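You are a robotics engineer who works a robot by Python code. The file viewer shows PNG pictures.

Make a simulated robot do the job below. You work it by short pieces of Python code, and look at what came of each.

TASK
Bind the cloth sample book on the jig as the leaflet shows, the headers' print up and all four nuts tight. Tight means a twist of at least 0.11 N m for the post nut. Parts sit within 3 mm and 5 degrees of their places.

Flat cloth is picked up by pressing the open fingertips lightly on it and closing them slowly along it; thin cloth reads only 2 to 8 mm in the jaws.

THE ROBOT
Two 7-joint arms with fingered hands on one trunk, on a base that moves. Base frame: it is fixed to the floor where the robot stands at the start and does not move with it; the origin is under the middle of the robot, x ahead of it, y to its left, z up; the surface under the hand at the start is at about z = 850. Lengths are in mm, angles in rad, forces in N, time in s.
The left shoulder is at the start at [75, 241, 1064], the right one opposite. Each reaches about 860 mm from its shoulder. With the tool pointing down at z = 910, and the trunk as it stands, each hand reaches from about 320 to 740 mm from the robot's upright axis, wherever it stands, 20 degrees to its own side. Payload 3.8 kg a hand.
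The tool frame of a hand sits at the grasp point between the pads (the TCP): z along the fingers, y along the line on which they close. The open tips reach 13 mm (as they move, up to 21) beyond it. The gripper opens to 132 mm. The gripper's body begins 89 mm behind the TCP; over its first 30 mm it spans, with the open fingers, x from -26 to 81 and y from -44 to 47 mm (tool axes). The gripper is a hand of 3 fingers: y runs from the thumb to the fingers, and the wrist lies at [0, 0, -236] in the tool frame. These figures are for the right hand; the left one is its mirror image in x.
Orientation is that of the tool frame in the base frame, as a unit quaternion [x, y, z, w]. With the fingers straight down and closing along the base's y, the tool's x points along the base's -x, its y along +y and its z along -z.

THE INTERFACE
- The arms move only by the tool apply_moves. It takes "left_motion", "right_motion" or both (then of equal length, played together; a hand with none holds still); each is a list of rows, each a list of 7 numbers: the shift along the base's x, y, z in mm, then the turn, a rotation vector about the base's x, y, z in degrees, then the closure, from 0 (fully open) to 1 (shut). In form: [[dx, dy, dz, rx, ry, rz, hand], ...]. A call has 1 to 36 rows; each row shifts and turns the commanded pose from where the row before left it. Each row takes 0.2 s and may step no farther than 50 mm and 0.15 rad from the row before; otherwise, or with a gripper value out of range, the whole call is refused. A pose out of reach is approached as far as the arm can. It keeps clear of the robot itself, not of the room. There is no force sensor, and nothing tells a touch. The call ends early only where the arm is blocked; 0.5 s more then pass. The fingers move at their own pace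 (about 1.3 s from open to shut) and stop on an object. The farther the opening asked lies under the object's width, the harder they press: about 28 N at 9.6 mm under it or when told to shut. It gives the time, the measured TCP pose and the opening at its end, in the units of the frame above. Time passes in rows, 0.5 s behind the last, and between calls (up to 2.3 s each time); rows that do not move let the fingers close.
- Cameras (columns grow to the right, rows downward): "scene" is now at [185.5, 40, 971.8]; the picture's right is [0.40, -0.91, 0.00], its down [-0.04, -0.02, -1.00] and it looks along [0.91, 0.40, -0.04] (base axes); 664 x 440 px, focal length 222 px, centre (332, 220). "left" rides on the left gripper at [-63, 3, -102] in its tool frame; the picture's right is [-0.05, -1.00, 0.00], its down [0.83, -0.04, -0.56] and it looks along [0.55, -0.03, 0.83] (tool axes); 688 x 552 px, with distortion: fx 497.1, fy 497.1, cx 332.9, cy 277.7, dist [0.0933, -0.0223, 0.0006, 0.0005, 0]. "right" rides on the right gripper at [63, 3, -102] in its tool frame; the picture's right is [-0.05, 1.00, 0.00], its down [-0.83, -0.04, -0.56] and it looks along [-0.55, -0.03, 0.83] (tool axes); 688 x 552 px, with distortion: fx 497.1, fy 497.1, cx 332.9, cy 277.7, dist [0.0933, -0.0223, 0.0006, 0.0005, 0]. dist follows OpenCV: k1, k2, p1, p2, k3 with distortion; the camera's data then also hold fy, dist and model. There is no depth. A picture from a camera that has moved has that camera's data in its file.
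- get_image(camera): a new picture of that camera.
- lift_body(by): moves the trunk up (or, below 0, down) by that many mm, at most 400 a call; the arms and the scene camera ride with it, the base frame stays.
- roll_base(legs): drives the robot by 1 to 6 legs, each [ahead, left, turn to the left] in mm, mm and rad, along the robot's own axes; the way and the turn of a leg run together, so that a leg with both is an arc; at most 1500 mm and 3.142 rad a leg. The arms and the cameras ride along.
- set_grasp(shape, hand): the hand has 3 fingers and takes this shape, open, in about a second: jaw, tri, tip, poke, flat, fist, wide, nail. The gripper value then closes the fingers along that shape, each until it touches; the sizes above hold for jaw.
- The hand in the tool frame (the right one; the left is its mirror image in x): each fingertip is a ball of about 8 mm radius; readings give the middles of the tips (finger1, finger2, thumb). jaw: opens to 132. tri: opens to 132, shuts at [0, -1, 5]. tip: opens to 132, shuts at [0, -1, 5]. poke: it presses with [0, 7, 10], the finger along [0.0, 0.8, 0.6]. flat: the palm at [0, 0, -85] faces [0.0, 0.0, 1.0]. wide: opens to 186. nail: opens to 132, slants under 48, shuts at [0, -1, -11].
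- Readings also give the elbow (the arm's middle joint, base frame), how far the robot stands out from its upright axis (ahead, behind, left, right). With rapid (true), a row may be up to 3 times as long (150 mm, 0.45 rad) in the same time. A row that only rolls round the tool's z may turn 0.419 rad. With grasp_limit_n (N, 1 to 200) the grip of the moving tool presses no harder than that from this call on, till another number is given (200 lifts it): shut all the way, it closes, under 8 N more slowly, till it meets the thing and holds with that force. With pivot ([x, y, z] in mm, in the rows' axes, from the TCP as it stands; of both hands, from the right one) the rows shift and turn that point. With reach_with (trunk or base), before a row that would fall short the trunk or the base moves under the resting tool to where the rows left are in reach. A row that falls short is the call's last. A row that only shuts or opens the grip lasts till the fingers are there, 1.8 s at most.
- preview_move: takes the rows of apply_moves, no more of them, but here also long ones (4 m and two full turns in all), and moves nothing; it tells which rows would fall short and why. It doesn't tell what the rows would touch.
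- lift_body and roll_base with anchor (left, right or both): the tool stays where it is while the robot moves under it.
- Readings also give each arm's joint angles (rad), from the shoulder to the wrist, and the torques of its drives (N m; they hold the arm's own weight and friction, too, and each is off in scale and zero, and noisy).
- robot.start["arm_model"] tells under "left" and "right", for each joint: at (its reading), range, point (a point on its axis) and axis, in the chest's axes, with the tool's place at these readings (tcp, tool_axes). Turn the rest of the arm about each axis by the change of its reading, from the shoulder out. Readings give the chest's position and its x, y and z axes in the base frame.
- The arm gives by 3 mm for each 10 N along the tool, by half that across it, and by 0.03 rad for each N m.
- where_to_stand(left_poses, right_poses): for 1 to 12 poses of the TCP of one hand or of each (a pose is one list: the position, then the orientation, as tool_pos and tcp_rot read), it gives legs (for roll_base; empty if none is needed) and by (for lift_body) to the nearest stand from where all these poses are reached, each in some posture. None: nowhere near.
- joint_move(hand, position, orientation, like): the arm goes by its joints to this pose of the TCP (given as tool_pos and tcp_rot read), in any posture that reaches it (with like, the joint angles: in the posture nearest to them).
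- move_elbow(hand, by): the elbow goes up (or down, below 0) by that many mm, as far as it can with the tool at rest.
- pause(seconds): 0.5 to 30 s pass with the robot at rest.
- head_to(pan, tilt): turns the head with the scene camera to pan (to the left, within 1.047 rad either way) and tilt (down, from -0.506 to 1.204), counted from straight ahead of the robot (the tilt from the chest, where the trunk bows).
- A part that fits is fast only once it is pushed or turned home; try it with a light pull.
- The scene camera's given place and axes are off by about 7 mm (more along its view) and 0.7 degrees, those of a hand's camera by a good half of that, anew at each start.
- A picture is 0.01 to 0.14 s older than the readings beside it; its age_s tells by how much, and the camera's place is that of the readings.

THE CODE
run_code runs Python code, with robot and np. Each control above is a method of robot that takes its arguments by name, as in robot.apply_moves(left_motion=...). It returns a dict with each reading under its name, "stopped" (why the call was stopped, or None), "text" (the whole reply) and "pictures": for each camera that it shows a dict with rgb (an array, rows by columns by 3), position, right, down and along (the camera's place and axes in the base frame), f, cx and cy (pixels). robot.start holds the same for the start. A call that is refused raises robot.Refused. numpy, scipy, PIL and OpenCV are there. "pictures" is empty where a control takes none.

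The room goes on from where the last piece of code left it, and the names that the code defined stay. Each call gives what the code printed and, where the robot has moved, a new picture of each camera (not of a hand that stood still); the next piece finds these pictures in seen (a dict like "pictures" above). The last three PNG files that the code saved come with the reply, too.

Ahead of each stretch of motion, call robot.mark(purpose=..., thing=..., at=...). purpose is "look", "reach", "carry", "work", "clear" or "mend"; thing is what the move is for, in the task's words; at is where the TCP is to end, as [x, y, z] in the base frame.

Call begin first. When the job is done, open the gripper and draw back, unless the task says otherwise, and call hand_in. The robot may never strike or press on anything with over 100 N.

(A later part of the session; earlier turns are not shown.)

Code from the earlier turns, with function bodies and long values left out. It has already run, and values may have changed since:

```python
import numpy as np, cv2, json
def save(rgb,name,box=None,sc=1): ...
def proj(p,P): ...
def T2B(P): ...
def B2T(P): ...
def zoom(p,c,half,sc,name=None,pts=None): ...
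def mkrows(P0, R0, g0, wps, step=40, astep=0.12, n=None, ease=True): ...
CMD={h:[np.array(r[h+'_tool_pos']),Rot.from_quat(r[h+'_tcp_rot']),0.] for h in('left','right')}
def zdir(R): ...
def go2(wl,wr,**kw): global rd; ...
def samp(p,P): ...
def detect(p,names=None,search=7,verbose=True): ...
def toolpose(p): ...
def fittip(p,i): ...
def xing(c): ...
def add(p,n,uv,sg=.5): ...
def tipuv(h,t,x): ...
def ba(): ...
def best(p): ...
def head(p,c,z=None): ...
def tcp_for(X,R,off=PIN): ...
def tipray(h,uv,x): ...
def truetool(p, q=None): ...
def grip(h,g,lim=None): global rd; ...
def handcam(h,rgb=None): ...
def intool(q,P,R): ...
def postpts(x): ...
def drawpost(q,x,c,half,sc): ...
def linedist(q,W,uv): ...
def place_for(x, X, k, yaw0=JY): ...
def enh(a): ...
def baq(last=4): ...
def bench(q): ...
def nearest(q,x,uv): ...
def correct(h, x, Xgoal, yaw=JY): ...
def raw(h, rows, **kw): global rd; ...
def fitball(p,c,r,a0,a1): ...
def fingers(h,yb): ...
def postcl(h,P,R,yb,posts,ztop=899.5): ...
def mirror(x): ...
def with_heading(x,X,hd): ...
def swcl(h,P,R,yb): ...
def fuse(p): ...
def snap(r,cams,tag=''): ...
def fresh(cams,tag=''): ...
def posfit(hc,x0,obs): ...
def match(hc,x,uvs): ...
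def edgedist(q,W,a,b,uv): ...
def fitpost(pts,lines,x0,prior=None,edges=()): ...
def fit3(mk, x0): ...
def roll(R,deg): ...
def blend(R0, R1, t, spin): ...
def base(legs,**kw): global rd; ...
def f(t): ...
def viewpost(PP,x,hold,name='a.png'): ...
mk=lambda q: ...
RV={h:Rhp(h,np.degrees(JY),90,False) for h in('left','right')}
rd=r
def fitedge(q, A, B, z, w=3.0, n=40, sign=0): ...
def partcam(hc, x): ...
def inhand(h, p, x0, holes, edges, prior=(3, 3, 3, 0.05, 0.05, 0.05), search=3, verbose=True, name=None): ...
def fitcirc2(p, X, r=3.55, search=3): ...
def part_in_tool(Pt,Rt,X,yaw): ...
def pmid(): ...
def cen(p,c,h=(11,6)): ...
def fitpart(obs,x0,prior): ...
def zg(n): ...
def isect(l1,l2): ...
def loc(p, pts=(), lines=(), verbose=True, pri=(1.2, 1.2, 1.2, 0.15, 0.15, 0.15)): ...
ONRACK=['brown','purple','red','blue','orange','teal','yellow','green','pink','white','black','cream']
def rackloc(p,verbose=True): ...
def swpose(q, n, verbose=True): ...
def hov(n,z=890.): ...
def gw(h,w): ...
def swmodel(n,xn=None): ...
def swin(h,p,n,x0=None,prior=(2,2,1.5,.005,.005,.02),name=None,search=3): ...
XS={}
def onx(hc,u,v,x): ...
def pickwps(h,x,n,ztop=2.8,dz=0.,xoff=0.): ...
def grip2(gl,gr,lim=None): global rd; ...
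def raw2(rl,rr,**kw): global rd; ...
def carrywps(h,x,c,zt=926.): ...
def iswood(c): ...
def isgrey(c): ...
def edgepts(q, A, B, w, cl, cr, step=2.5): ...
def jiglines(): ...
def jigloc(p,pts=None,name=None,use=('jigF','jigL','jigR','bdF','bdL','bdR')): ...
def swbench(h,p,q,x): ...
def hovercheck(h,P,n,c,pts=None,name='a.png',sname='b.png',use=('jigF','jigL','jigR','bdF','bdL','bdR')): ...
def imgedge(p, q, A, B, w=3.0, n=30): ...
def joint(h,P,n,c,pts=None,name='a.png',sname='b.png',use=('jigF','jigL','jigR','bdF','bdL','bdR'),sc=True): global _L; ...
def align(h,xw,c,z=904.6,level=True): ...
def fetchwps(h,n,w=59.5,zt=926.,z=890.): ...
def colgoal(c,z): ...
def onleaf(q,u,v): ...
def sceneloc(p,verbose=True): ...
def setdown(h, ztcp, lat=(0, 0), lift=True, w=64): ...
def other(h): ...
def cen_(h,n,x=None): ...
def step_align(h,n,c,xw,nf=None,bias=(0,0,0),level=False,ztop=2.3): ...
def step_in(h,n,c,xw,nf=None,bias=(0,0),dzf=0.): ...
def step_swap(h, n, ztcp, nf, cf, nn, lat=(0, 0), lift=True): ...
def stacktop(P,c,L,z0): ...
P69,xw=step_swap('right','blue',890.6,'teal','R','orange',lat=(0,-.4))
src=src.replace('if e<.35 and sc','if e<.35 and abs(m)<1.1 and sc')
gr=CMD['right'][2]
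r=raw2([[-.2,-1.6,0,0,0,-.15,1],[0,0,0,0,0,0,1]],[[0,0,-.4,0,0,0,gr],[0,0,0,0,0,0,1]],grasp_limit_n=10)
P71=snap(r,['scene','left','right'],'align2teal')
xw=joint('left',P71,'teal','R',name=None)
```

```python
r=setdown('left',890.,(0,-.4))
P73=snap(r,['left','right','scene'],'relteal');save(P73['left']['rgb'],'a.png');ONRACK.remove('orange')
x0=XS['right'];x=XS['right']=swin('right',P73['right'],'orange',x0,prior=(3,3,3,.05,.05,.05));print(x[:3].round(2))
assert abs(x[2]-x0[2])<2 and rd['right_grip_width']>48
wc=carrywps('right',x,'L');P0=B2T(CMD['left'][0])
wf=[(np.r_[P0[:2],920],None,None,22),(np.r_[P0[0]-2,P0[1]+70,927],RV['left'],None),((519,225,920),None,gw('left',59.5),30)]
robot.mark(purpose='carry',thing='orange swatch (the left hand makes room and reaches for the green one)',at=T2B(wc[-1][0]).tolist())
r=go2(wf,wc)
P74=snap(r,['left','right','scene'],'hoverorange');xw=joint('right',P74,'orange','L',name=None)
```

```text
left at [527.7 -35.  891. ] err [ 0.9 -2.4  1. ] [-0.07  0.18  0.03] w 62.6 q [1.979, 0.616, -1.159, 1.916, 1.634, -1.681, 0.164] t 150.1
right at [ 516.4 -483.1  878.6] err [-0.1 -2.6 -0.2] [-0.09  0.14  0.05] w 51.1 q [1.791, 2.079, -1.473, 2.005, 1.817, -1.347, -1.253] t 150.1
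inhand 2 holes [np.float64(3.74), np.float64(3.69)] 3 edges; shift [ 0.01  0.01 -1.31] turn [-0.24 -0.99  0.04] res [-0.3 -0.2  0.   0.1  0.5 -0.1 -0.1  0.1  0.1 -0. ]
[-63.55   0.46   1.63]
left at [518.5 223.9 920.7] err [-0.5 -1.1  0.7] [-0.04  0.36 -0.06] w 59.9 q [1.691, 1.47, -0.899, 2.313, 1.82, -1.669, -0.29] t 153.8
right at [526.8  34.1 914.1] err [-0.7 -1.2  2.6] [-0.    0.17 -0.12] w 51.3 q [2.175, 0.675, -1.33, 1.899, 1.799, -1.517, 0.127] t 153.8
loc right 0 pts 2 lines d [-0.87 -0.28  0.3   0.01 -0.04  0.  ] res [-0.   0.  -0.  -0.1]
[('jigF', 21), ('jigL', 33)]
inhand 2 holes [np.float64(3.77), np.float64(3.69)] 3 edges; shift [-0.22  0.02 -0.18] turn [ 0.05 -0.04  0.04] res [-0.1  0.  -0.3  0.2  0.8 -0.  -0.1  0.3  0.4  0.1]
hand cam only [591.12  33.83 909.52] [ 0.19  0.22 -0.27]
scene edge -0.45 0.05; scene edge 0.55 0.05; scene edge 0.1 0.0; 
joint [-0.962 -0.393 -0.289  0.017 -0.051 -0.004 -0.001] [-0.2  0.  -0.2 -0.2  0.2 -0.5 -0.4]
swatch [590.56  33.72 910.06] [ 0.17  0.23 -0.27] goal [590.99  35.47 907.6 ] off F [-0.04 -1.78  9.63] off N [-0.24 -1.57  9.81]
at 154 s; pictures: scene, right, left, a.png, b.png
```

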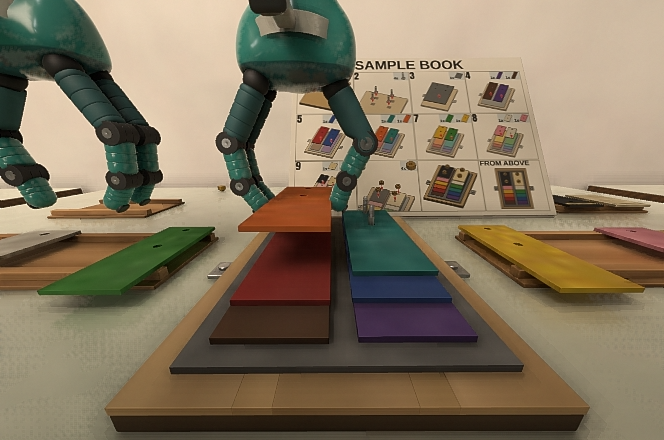

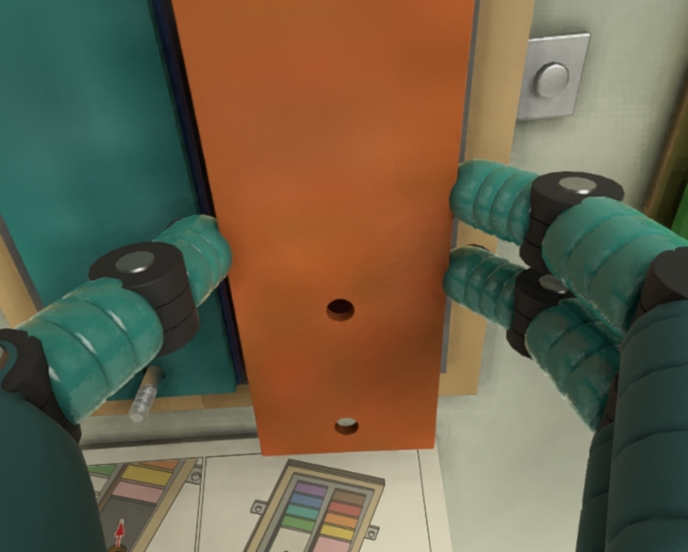

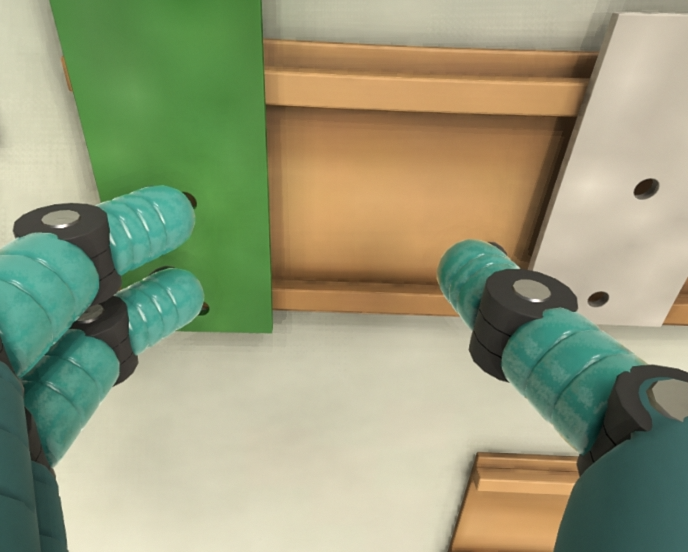

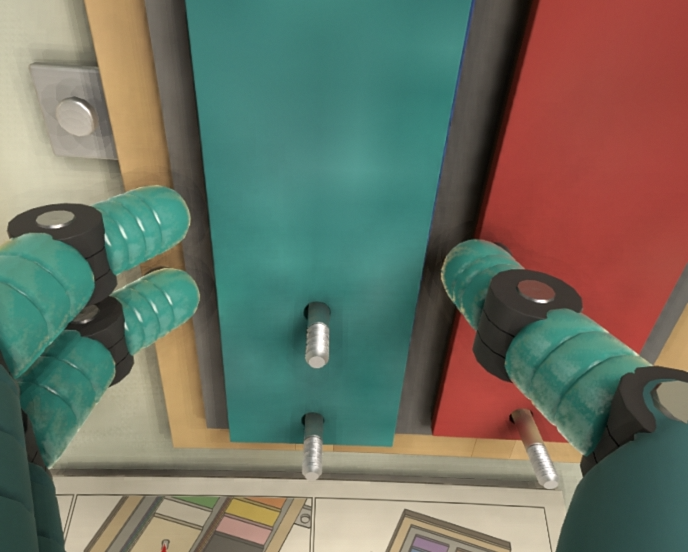

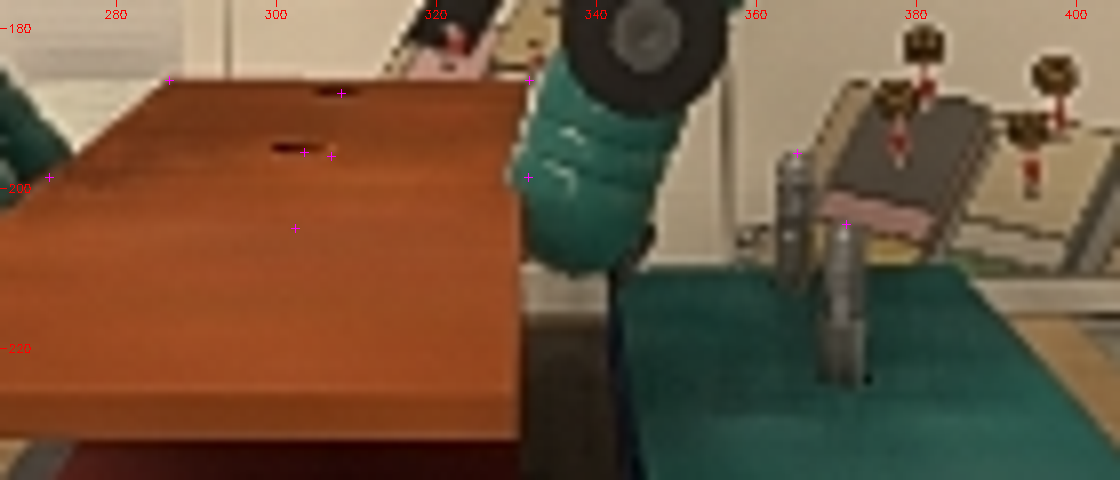

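```python
P75,xw=step_align('right','orange','L',xw,None,bias=(-.3,-.5,0))
```

```text
shift [ 0.43  1.75 -4.56] turn [0. 0. 0.]
right at [526.8  34.2 908.2] err [-0.8 -2.4  1.2] [-0.    0.17 -0.12] w 51.3 q [2.166, 0.672, -1.335, 1.901, 1.789, -1.51, 0.131] t 154.3
loc right 0 pts 2 lines d [-0.93 -0.09  0.27  0.   -0.04  0.02] res [-0.1  0.1 -0.1 -0.1]
[('jigF', 26), ('jigL', 35)]
inhand 2 holes [np.float64(3.76), np.float64(3.7)] 3 edges; shift [ 0.01 -0.   -0.02] turn [-0.01 -0.01 -0.  ] res [-0.  -0.  -0.4  0.2  0.7  0.  -0.1  0.3  0.3  0. ]
hand cam only [591.24  34.22 904.57] [ 0.14  0.13 -0.3 ]
scene edge -0.6 0.1; scene edge 0.55 0.05; scene edge -0.25 0.02; 
joint [-1.193e+00 -2.550e-01 -6.260e-01  1.400e-02 -3.800e-02  1.900e-02
 -1.000e-03] [-0.1 -0.  -0.1 -0.1  0.3 -0.4  0.1]
swatch [590.46  33.99 905.32] [ 0.14  0.14 -0.3 ] goal [590.99  35.47 907.6 ] off F [-0.14 -1.51  4.89] off N [-0.34 -1.28  5.  ]
at 154 s; pictures: scene, right, b.png
```

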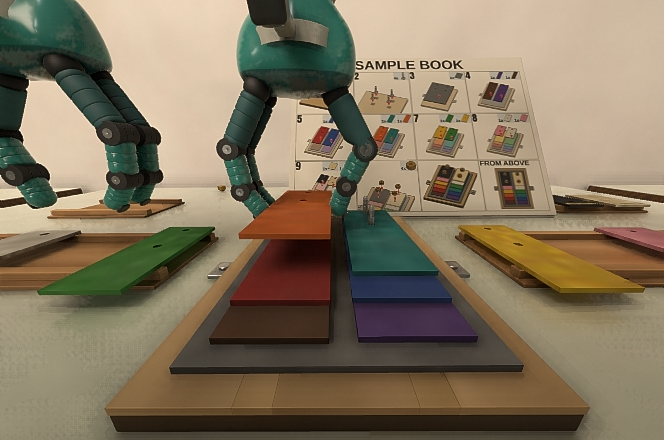

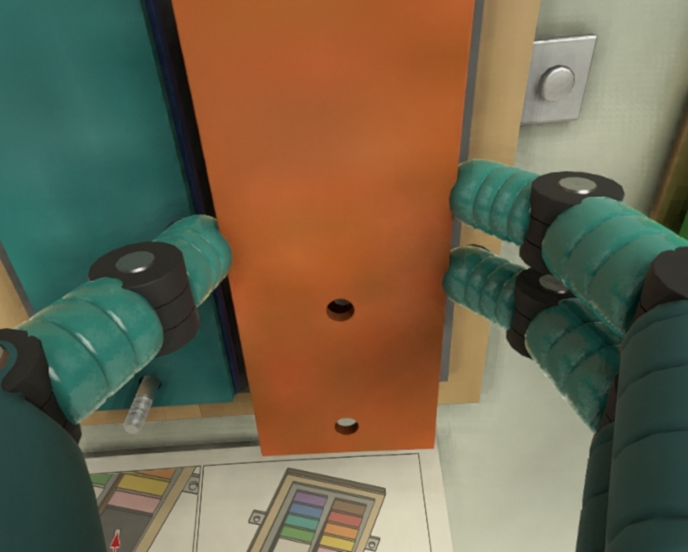

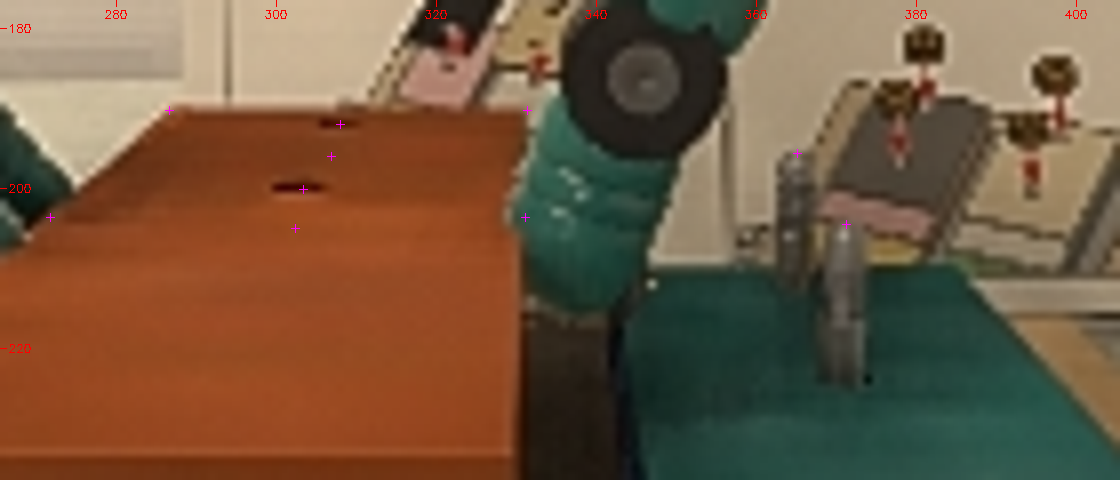

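```python
r=raw('right',[[.1,1.2,0,0,0,0,1],[0,0,-2,0,0,0,1],[0,0,-3,0,0,0,1],[0,0,-4,0,0,0,1]])
P76=snap(r,['scene','right'],'inorange');zoom(P76['right'],(343,370),(110,110),4,'a.png');
```

```text
right at [528.6  36.6 899. ] err [ 0.9 -1.2  1. ] [ 0.11  0.15 -0.12] w 51.3 q [2.152, 0.661, -1.347, 1.899, 1.768, -1.499, 0.133] t 155.4
at 155 s; pictures: scene, right, a.png
```

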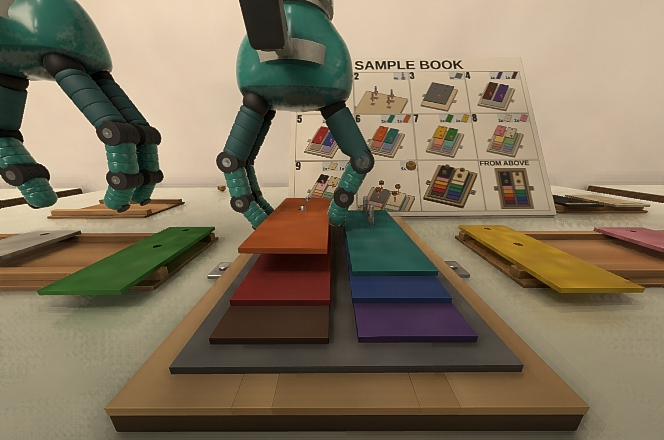

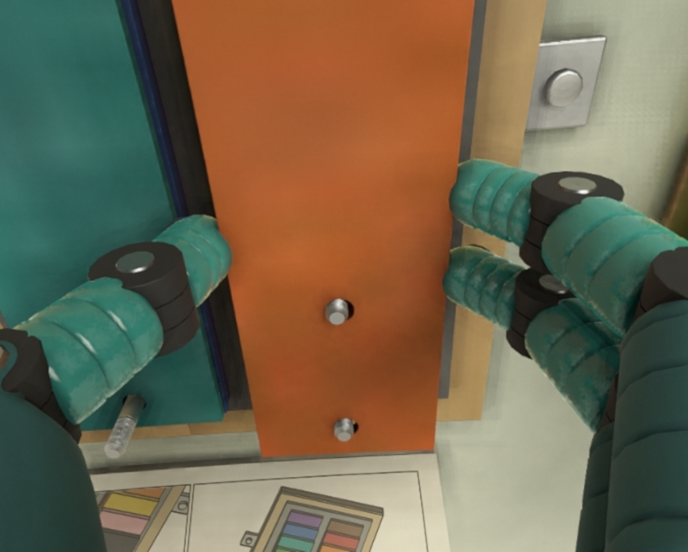

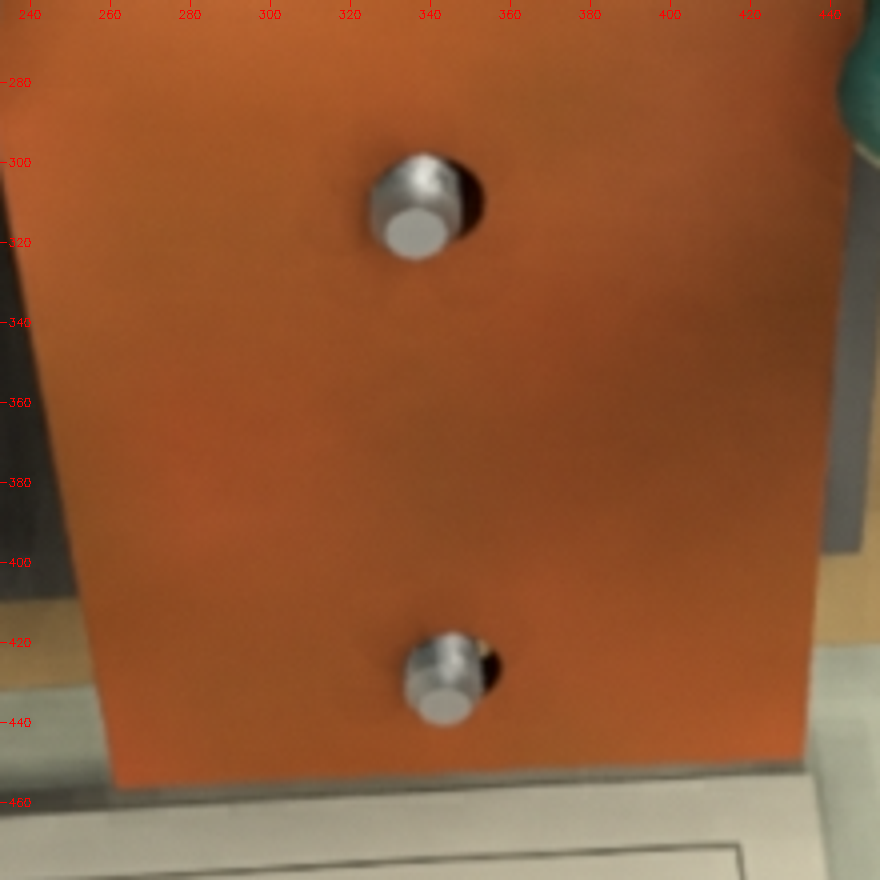

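```python
print('teal top',stacktop(P74,'R',151,879))
r=setdown('right',893.8,(0,-.6),lift=False)
P77=snap(r,['right','scene'],'relorange');save(P77['right']['rgb'],'a.png')
wr=fetchwps('right','yellow',w=62);H=hov('green');wl=[(H+[0,6,14],None,gw('left',62.5),12),(H,None,None,7)]
robot.mark(purpose='reach',thing='green swatch (left hand) and yellow swatch (right hand)',at=T2B(hov('green',868)).tolist())
# the left hand waits out the right hand's rise
wl=[(B2T(CMD['left'][0])+[0,0,-.5],None,None,.12)]+wl
r=go2(wl,wr)
P78=snap(r,['left','right','scene'],'hovGreenYellow')
for h,n in(('left','green'),('right','yellow')): XS[h]=swin(h,P78[h],n);print(n,cen_(h,n))
```

```text
teal top [879.8, 879.84]
right at [525.6  35.  894.2] err [-2.1 -2.1  0.4] [ 0.11  0.15 -0.12] w 62.7 q [2.145, 0.661, -1.351, 1.904, 1.759, -1.494, 0.136] t 157.1
left at [520.2 176.2 890. ] err [ 2.2 -2.9  0. ] [-0.04  0.36 -0.06] w 61.6 q [1.716, 1.293, -0.977, 2.316, 1.723, -1.662, -0.136] t 159.7
right at [ 518.7 -178.7  889.9] err [ 1.4 -1.7 -0.1] [ 0.18  0.31 -0.06] w 62.7 q [1.983, 1.358, -1.311, 2.32, 1.761, -1.482, -0.162] t 159.7
inhand 2 holes [np.float64(3.73), np.float64(3.75)] 3 edges; shift [0.42 1.21 0.69] turn [-0.01 -0.16  0.28] res [-0.1 -0.2  0.2  0.1  0.2  0.2 -0.1 -0.3 -0.   0.1]
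green [-0.92 -0.56 26.04]
inhand 2 holes [np.float64(3.72), np.float64(3.7)] 3 edges; shift [ 0.62  1.61 -0.02] turn [-0.04 -0.06 -0.13] res [-0.3 -0.2 -0.1  0.2  0.5  0.   0.   0.  -0.   0. ]
yellow [ 2.12  2.77 24.61]
at 160 s; pictures: scene, right, left, a.png
```

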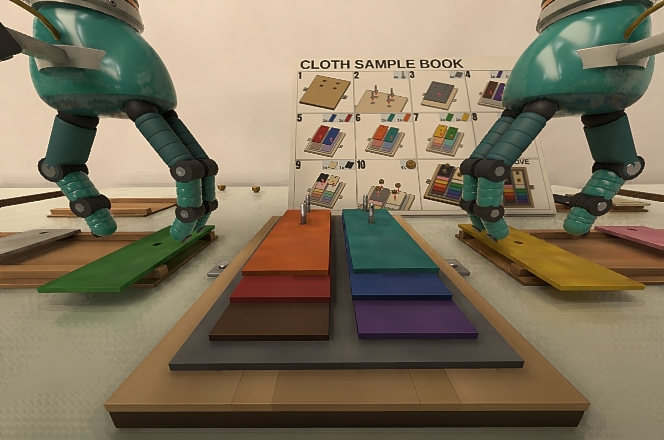

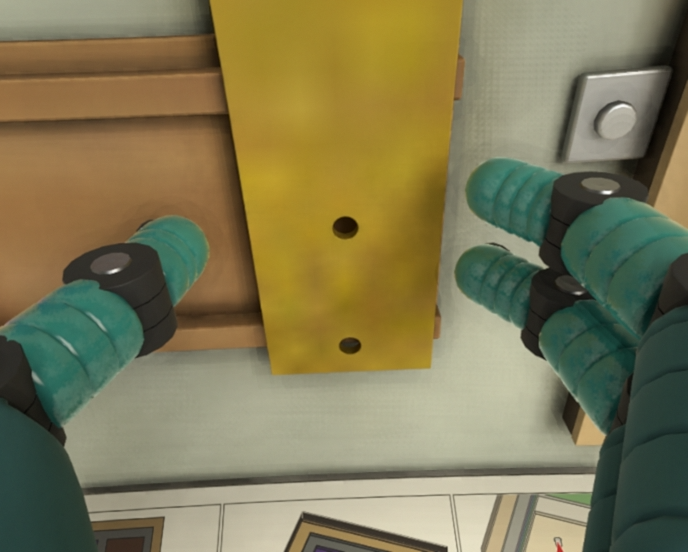

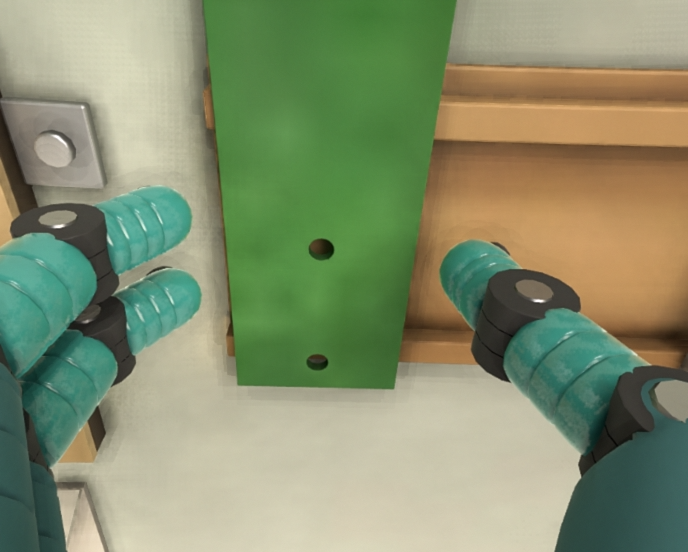

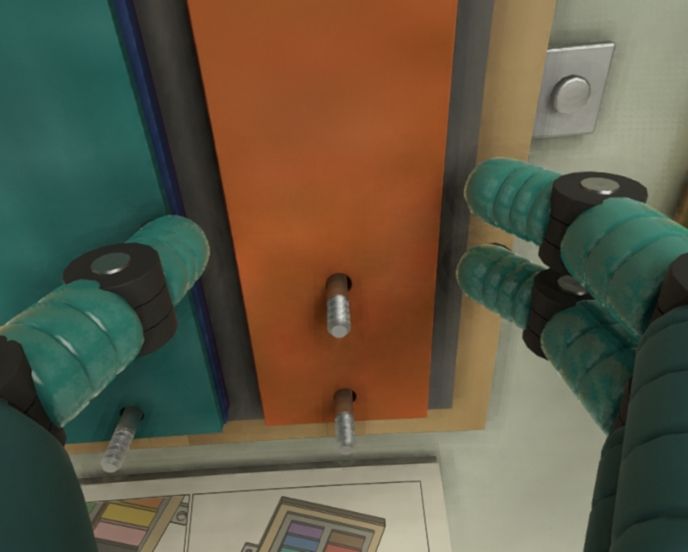

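```python
wl=pickwps('left',XS['left'],'green',ztop=2.5);wr=pickwps('right',XS['right'],'yellow',ztop=2.5)
r=go2(wl,wr)
P79=snap(r,['left','right'],'atGreenYellow')
for h,n in(('left','green'),('right','yellow')): XS[h]=swin(h,P79[h],n);print(n,cen_(h,n))
assert all(1.2<cen_(h,n)[2]<4.1 and abs(cen_(h,n)[1])<2 for h,n in(('left','green'),('right','yellow')))
R_=[[0,0,0,0,0,0,1],[0,0,3,0,0,0,1],[0,0,7,0,0,0,1]]
r=raw2(R_,R_,grasp_limit_n=10)
P80=snap(r,['left','right','scene'],'liftGreenYellow')
for h,n in(('left','green'),('right','yellow')): XS[h]=swin(h,P80[h],n,XS[h],prior=(3,3,3,.05,.05,.05));print(n,cen_(h,n),XS[h][:3].round(2))
```

```text
left green shift [ -0.92   0.86 -23.54] yaw 0.43
right yellow shift [ -2.11   2.48 -22.11] yaw -0.01
left at [517.  178.2 868.3] err [-0.  -1.7  1.8] [ 0.05  0.22 -0.02] w 61.6 q [1.665, 1.286, -1.004, 2.332, 1.656, -1.63, -0.124] t 161.1
right at [ 515.4 -175.8  867.5] err [ 0.3 -1.3 -0.4] [ 0.05  0.22 -0.17] w 62.7 q [1.939, 1.34, -1.333, 2.342, 1.7, -1.45, -0.131] t 161.1
inhand 2 holes [np.float64(3.75), np.float64(3.76)] 3 edges; shift [0.15 0.98 0.4 ] turn [-0.01 -0.04  0.28] res [-0.  -0.1  0.1  0.   0.1 -0.  -0.1 -0.1 -0.   0. ]
green [0.48 0.43 2.73]
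inhand 2 holes [np.float64(3.71), np.float64(3.73)] 3 edges; shift [-0.88  2.5   0.15] turn [-0.09 -0.06 -0.12] res [-0.2 -0.2 -0.2  0.1  0.5  0.1 -0.   0.1 -0.1  0.1]
yellow [-2.4   0.89  2.8 ]
left at [517.  177.4 875.7] err [-0.  -2.5 -0.8] [-0.07  0.25 -0.02] w 51.6 q [1.682, 1.288, -0.99, 2.327, 1.682, -1.642, -0.124] t 162.9
right at [ 515.5 -175.9  878.9] err [ 0.4 -1.4  1. ] [ 0.16  0.2  -0.17] w 51.2 q [1.958, 1.346, -1.316, 2.337, 1.73, -1.468, -0.138] t 162.9
inhand 2 holes [np.float64(3.73), np.float64(3.74)] 3 edges; shift [ 0.1  -1.63 -0.55] turn [-0.23  0.1   0.01] res [-0.  -0.1 -0.2  0.1  0.3  0.1 -0.   0.2  0.1 -0.1]
green [ 0.58 -1.19  2.09] [53.58 -1.13  1.93]
inhand 2 holes [np.float64(3.77), np.float64(3.73)] 3 edges; shift [-0.28 -1.17  0.26] turn [-0.61  0.23 -0.16] res [-0.1  0.1 -0.3  0.1  0.5  0.1 -0.   0.3  0.3  0. ]
yellow [-2.68 -0.13  2.85] [-55.68  -0.27   2.76]
at 163 s; pictures: scene, right, left
```

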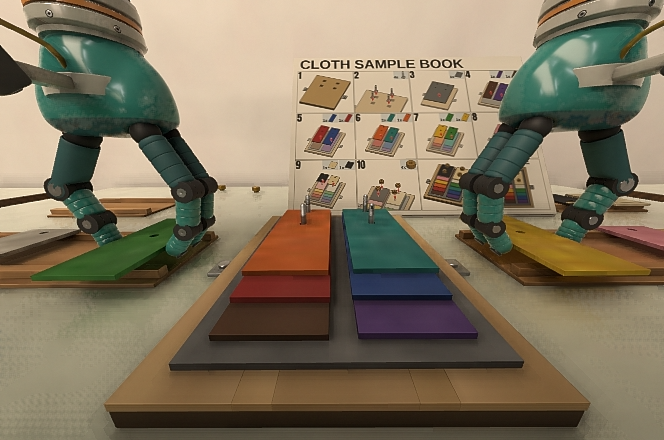

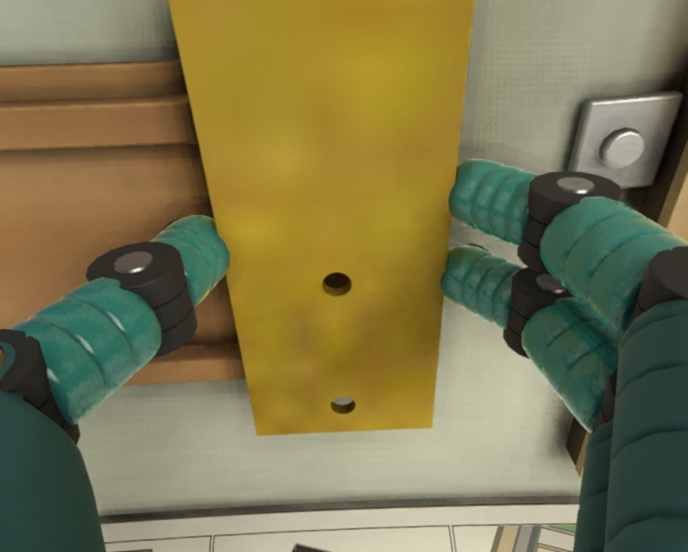

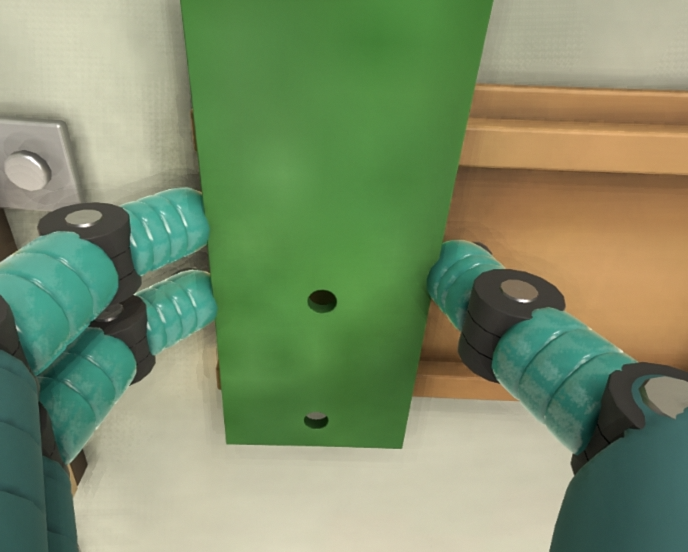

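```python
ONRACK.remove('green');ONRACK.remove('yellow')
wc=carrywps('right',XS['right'],'L');wl=[((518,190,898),None,None,20),((530,232,926),None,None,20)]
robot.mark(purpose='carry',thing='yellow swatch',at=T2B(wc[-1][0]).tolist())
r=go2(wl,wc)
P81=snap(r,['left','right','scene'],'hoveryellow');xw=joint('right',P81,'yellow','L',name=None)
```

```text
left at [530.  231.4 926.5] err [ 0.  -0.6  0.5] [-0.18  0.27 -0.02] w 51.6 q [1.703, 1.478, -0.888, 2.265, 1.833, -1.689, -0.328] t 165.2
right at [534.   35.3 911.9] err [-1.3 -0.5  0.4] [-0.01  0.19 -0.31] w 51.1 q [2.192, 0.677, -1.342, 1.885, 1.791, -1.51, 0.115] t 165.2
loc right 0 pts 2 lines d [-0.56 -0.53  0.26  0.03 -0.02 -0.02] res [ 0.  -0.1  0.  -0.1]
[('jigF', 17), ('jigL', 31)]
inhand 2 holes [np.float64(3.73), np.float64(3.69)] 3 edges; shift [-0.01 -0.   -0.3 ] turn [-0.67 -0.22 -0.04] res [-0.2  2.5  0.1 -0.2  0.5 -0.3 -0.1  0.2  1.9  2.1]
hand cam only [590.7   34.48 909.15] [-0.56 -0.06 -0.56]
scene edge -0.7 0.15; scene edge 0.75 0.1; scene edge 0.35 0.4; 
joint [-0.815 -0.675 -0.764  0.037 -0.033 -0.024 -0.001] [-0.1 -0.1 -0.  -0.2  0.3 -0.5]
swatch [589.84  34.24 910.02] [-0.57 -0.05 -0.56] goal [590.99  35.47 907.6 ] off F [-0.76 -1.26  9.59] off N [-0.96 -0.82  9.54]
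at 165 s; pictures: scene, right, left, b.png
```

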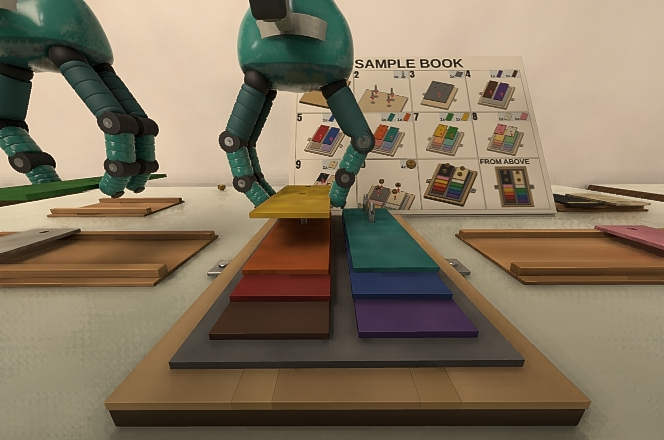

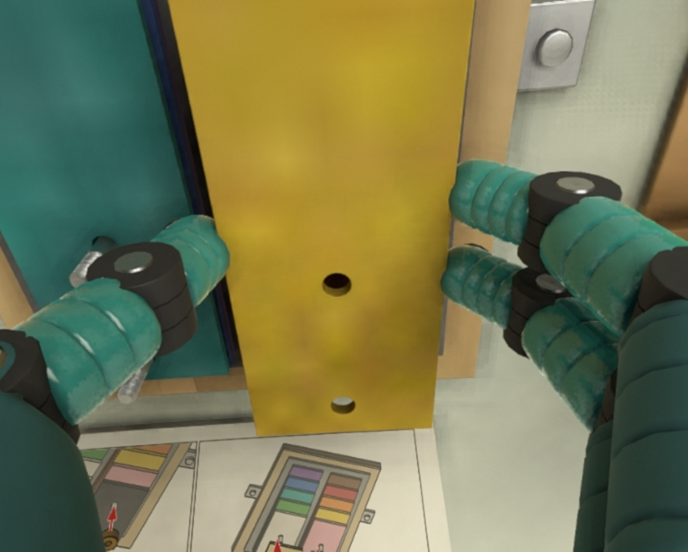

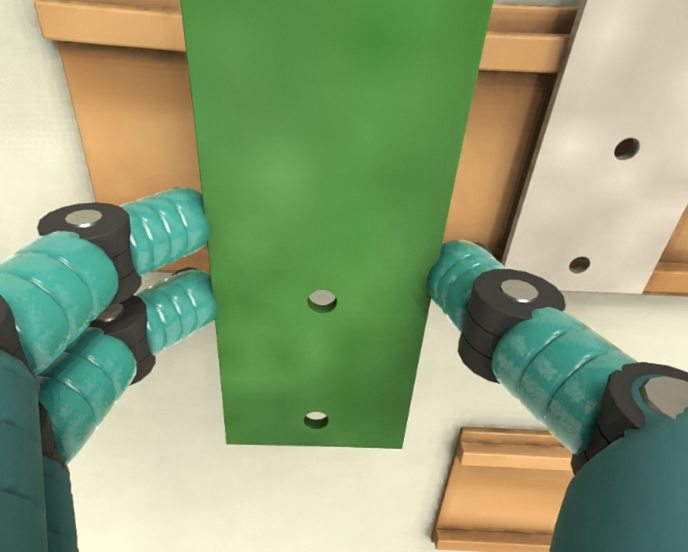

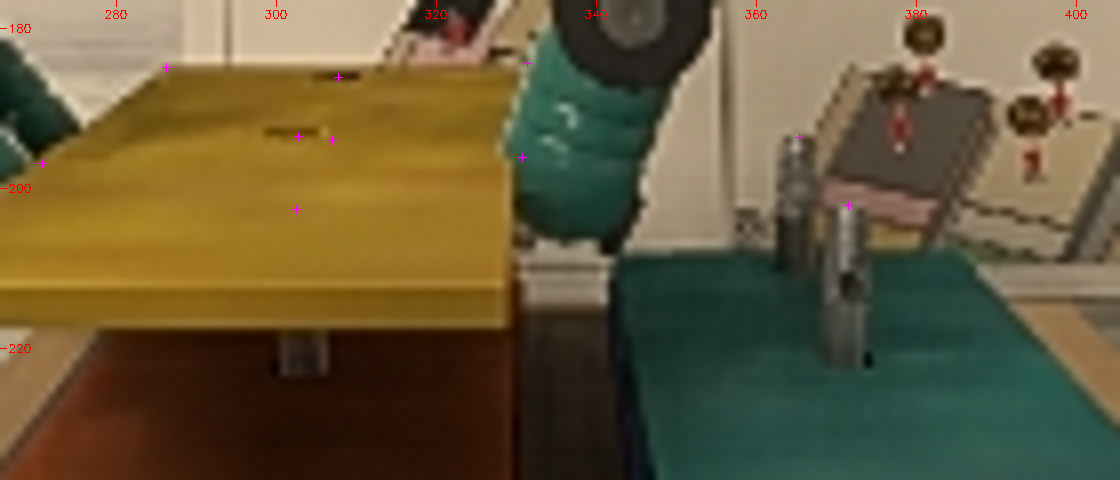

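```python
def sceneholes(ps,qs,W):
    o=[];g=ps['rgb'].astype(float).mean(2)
    for v in((0,0,0),(-45,0,0)):
        c=proj(qs,W(np.array(v,float)))[0];u0,v0=int(round(c[0])),int(round(c[1]));A=g[v0-1:v0+2,u0-7:u0+8]
        D=np.clip(np.median(np.c_[A[:,:3],A[:,-3:]],axis=1)[:,None]-A,0,None)/np.median(A);w=D.sum(0);w=np.clip(w-.15*w.max(),0,None)
        if D.max()<.2 or not 3<(w>.3*w.max()).sum()<10: continue
        u=(w*np.arange(u0-7,u0+8)).sum()/w.sum()
        if abs(u-c[0])<1.6: o.append((np.array(v,float),u));print('scene hole',round(u-c[0],2),end='; ')
    return o
src=src.replace("    hcp=handcam(h)['position']","    SH=sceneholes(ps,qs,W);hcp=handcam(h)['position']").replace("        return np.concatenate(o+[v/","        for v_,u_ in SH: o.append([(proj(qs,W(v_))[0][0]-u_)/.25])\n        return np.concatenate(o+[v/").replace("XS[h]=x=swin(h,p,n,XS[h],prior=(2,2,1.5,.02,.02,.03))","XS[h]=x=swin(h,p,n,XS[h],prior=(1,1,.5,.004,.008,.01))")
exec(src)
XS['right']=swin('right',P80['right'],'yellow',XS['right'],prior=(3,3,3,.05,.05,.05))
xw=joint('right',P81,'yellow','L',name=None)
```

```text
inhand 2 holes [np.float64(3.77), np.float64(3.73)] 3 edges; shift [0.01 0.   0.29] turn [0.67 0.21 0.04] res [-0.1  0.1 -0.3  0.1  0.5  0.1 -0.   0.3  0.4  0. ]
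loc right 0 pts 2 lines d [-0.56 -0.53  0.26  0.03 -0.02 -0.02] res [ 0.  -0.1  0.  -0.1]
[('jigF', 17), ('jigL', 31)]
inhand 2 holes [np.float64(3.74), np.float64(3.7)] 3 edges; shift [-0.04  0.02 -0.19] turn [-0.1  -0.11  0.02] res [ 0.1  1.7 -0.3  0.   1.  -0.2 -0.3  0.5  1.4  3.5]
hand cam only [590.73  34.5  909.05] [ 0.    0.04 -0.5 ]
scene edge -0.8 0.05; scene edge 0.6 0.1; scene edge 0.4 0.35; scene hole 0.0; scene hole -0.35; 
joint [-0.429 -0.733 -0.41   0.007 -0.092 -0.035 -0.002] [-0.2  0.  -0.3 -0.6  0.8 -0.2 -0.9 -0.3  0.9]
swatch [589.96  34.49 909.76] [-0.06  0.02 -0.53] goal [590.99  35.47 907.6 ] off F [-0.64 -1.01  9.33] off N [-0.83 -0.6   9.34]
at 165 s; pictures: b.png
```

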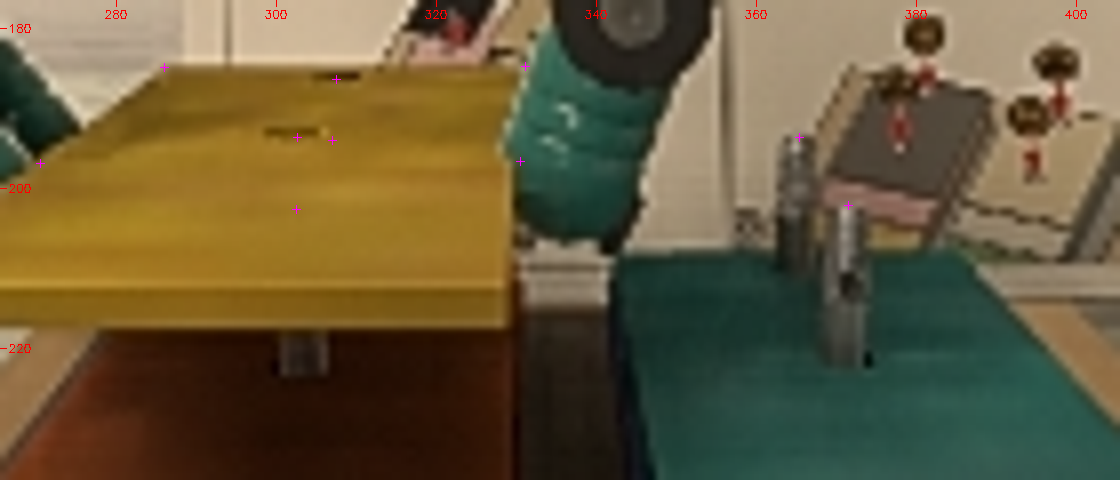

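```python
P82,xw=step_align('right','yellow','L',xw,None,bias=(-.4,-.6,0))
```

```text
shift [ 1.03  0.99 -4.26] turn [0. 0. 0.]
right at [535.6  35.9 908.2] err [-0.3 -0.3  1. ] [ 0.11  0.17 -0.31] w 51.1 q [2.185, 0.675, -1.347, 1.887, 1.78, -1.504, 0.117] t 165.9
loc right 0 pts 2 lines d [-0.84 -0.33  0.3   0.01 -0.03 -0.01] res [-0.  -0.  -0.  -0.1]
[('jigF', 20), ('jigL', 30)]
inhand 2 holes [np.float64(3.75), np.float64(3.7)] 3 edges; shift [ 0.03 -0.01  0.12] turn [ 0.01  0.19 -0.03] res [-0.2  0.1 -0.2  0.1  0.8 -0.  -0.2  0.4  0.4 -0.1]
hand cam only [591.83  34.4  904.58] [ 0.02  0.36 -0.52]
scene edge -0.4 0.07; scene edge 0.5 0.07; scene edge -0.58 0.1; scene hole -0.86; scene hole -1.05; 
joint [-0.271 -0.597  0.266 -0.041 -0.144 -0.041 -0.003] [-0.2  0.4 -0.8 -1.1  0.5 -0.3  2.   2.2  2.6]
swatch [591.34  34.7  904.91] [-0.09  0.31 -0.56] goal [590.99  35.47 907.6 ] off F [ 0.74 -0.8   4.48] off N [ 0.54 -0.36  4.73]
at 166 s; pictures: scene, right, b.png
```

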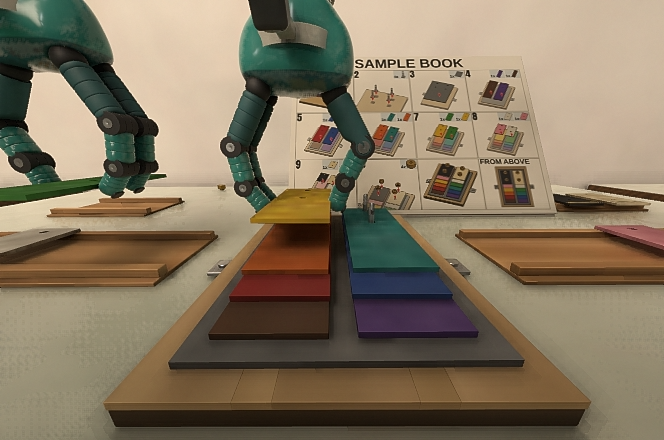

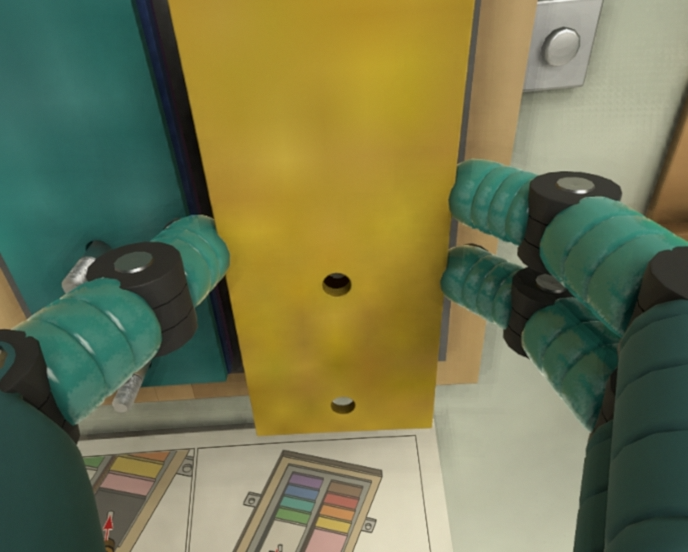

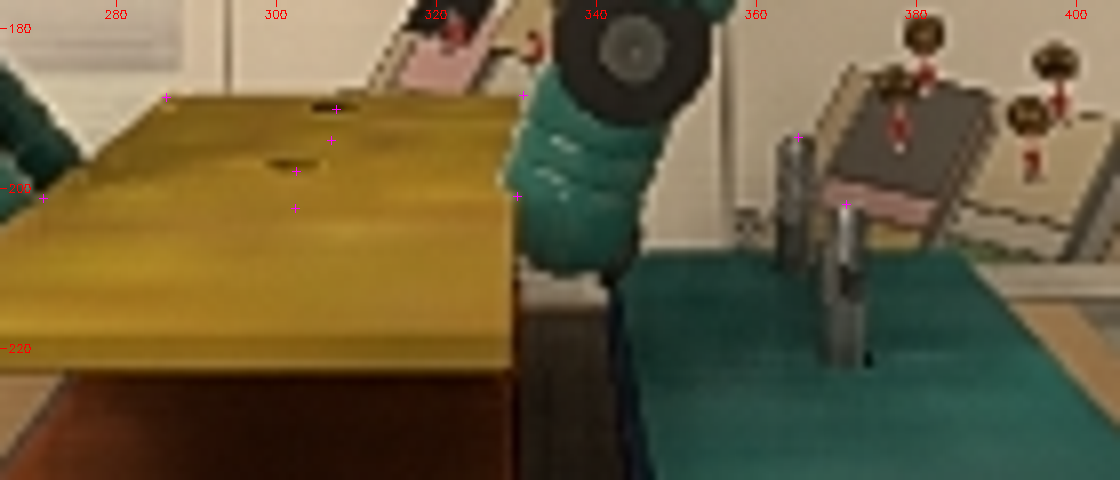

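```python
r=raw('right',[[0,.1,-2,0,0,0,1],[0,0,-3,0,0,0,1],[0,0,-4,0,0,0,1]])
P83=snap(r,['scene','right'],'inyellow');zoom(P83['right'],(340,345),(110,110),4,'a.png');print(B2T(CMD['right'][0]))
```

```text
right at [534.7  34.9 899.6] err [-1.2 -1.4  1.4] [-0.03  0.08 -0.31] w 51.1 q [2.169, 0.672, -1.358, 1.894, 1.761, -1.492, 0.12] t 166.8
[535.94596705  36.28807924 898.19830713]
at 167 s; pictures: scene, right, a.png
```

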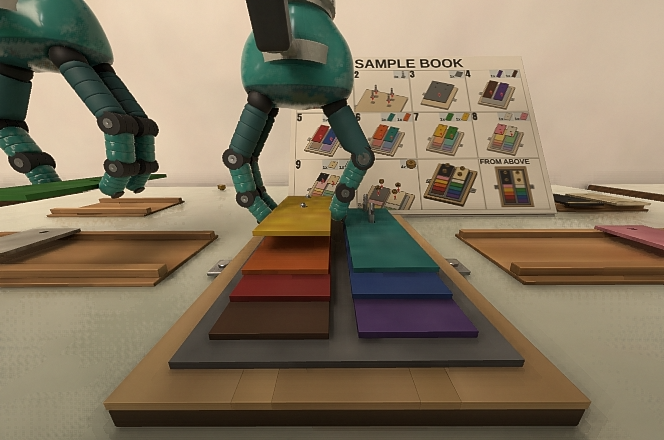

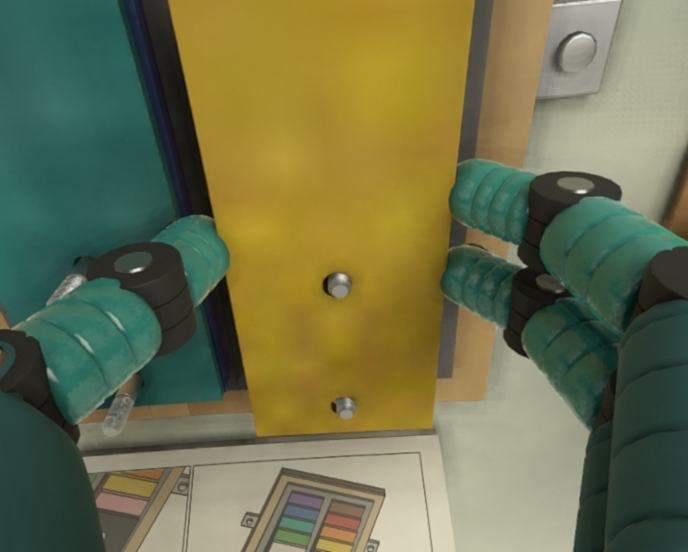

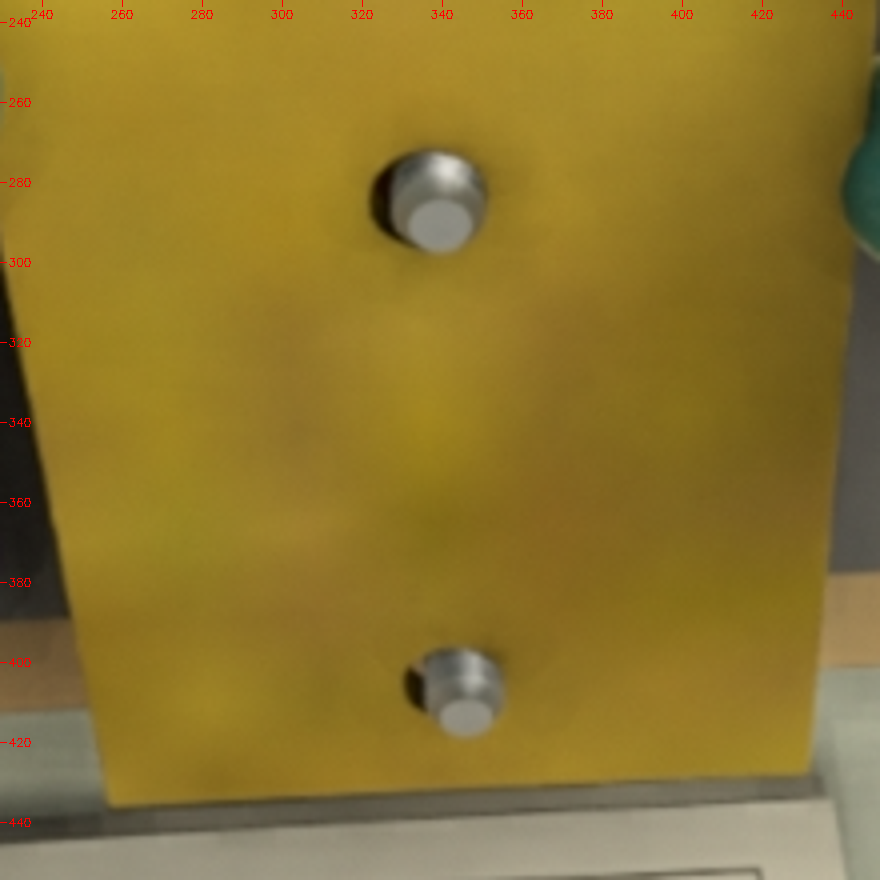

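```python
def mindist(wl,wr,**kw):
    n=max(len(mkrows(*CMD['left'],wl,**kw)[0]),len(mkrows(*CMD['right'],wr,**kw)[0]))
    A=mkrows(*CMD['left'],wl,n=n,**kw);B=mkrows(*CMD['right'],wr,n=n,**kw);return (B2T(A[1])-B2T(B[1]))[:,1].round()
r=setdown('right',894.3,(0,.5),lift=False)
P84=snap(r,['left','right','scene'],'relyellow');save(P84['right']['rgb'],'a.png')
x=XS['left']=swin('left',P84['left'],'green',XS['left'],prior=(3,3,3,.05,.05,.05));print(x[:3].round(2))
wr=fetchwps('right','pink',w=63);wl=[(B2T(CMD['left'][0])+[1,-4,0],None,None,2.2)]+carrywps('left',x,'R')
d=mindist(wl,wr);print(d);assert d.min()>180
robot.mark(purpose='carry',thing='green swatch (the right hand reaches for the pink one)',at=T2B(wl[-1][0]).tolist())
r=go2(wl,wr)
P85=snap(r,['left','right','scene'],'hovergreen');xw=joint('left',P85,'green','R',name=None);XS['right']=swin('right',P85['right'],'pink');print(cen_('right','pink'))
```

```text
right at [535.3  35.5 893.5] err [-0.6 -1.3 -0.8] [-0.01  0.19 -0.31] w 63.3 q [2.162, 0.667, -1.363, 1.892, 1.752, -1.487, 0.122] t 168.5
inhand 2 holes [np.float64(3.76), np.float64(3.74)] 3 edges; shift [ 0.06 -0.01  0.04] turn [-0.08 -0.03 -0.  ] res [-0.  -0.1  0.   0.   0.1 -0.   0.   0.  -0.  -0. ]
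[53.64 -1.14  1.97]
[195. 195. 195. 222. 251. 265. 275. 283. 292. 302. 304. 296. 289. 293.
 293.]
left at [538.9 -37.4 910.6] err [ 1.3 -1.8 -0.2] [-0.18  0.13 -0.23] w 51.6 q [2.023, 0.609, -1.136, 1.859, 1.672, -1.719, 0.131] t 171.7
right at [ 517. -330.  891.] err [-0.4 -1.1  1. ] [ 0.16  0.2  -0.28] w 63.9 q [1.824, 1.843, -1.283, 2.286, 1.801, -1.433, -0.698] t 171.7
loc left 0 pts 3 lines d [-0.56  0.49 -0.32 -0.02  0.01 -0.08] res [ 0.1 -0.1  0.3 -0.3  0.3 -0.2]
[('jigF', 14), ('jigL', 13), ('jigR', 29)]
inhand 2 holes [np.float64(3.75), np.float64(3.74)] 3 edges; shift [ 0.1  -0.   -0.01] turn [ 0.08  0.03 -0.05] res [-0.1  0.1  0.1 -0.   0.  -0.   0.   0.   0.4 -0.3]
hand cam only [592.35 -36.27 909.41] [-0.21  0.12 -0.41]
scene edge -0.15 0.1; scene edge 0.02 0.12; scene edge -1.2 0.15; scene hole -0.02; scene hole -0.28; 
joint [-0.357  0.56  -0.366  0.001 -0.039 -0.088  0.   ] [-0.  -0.   0.3 -0.4  0.5 -0.1  0.3 -0.1 -0.2  0.7]
swatch [592.37 -36.18 909.44] [-0.26  0.14 -0.43] goal [591.24 -34.62 907.6 ] off F [ 0.97 -1.28  9.01] off N [ 0.97 -1.34  9.12]
inhand 2 holes [np.float64(3.69), np.float64(3.71)] 3 edges; shift [-0.06  0.41 -0.02] turn [-0.12 -0.11 -0.38] res [-0.   0.2 -0.2  0.1  0.4  0.1 -0.  -0.   0.1  0.7]
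[ 0.44  0.6  25.45]
at 172 s; pictures: scene, right, left, a.png, b.png
```

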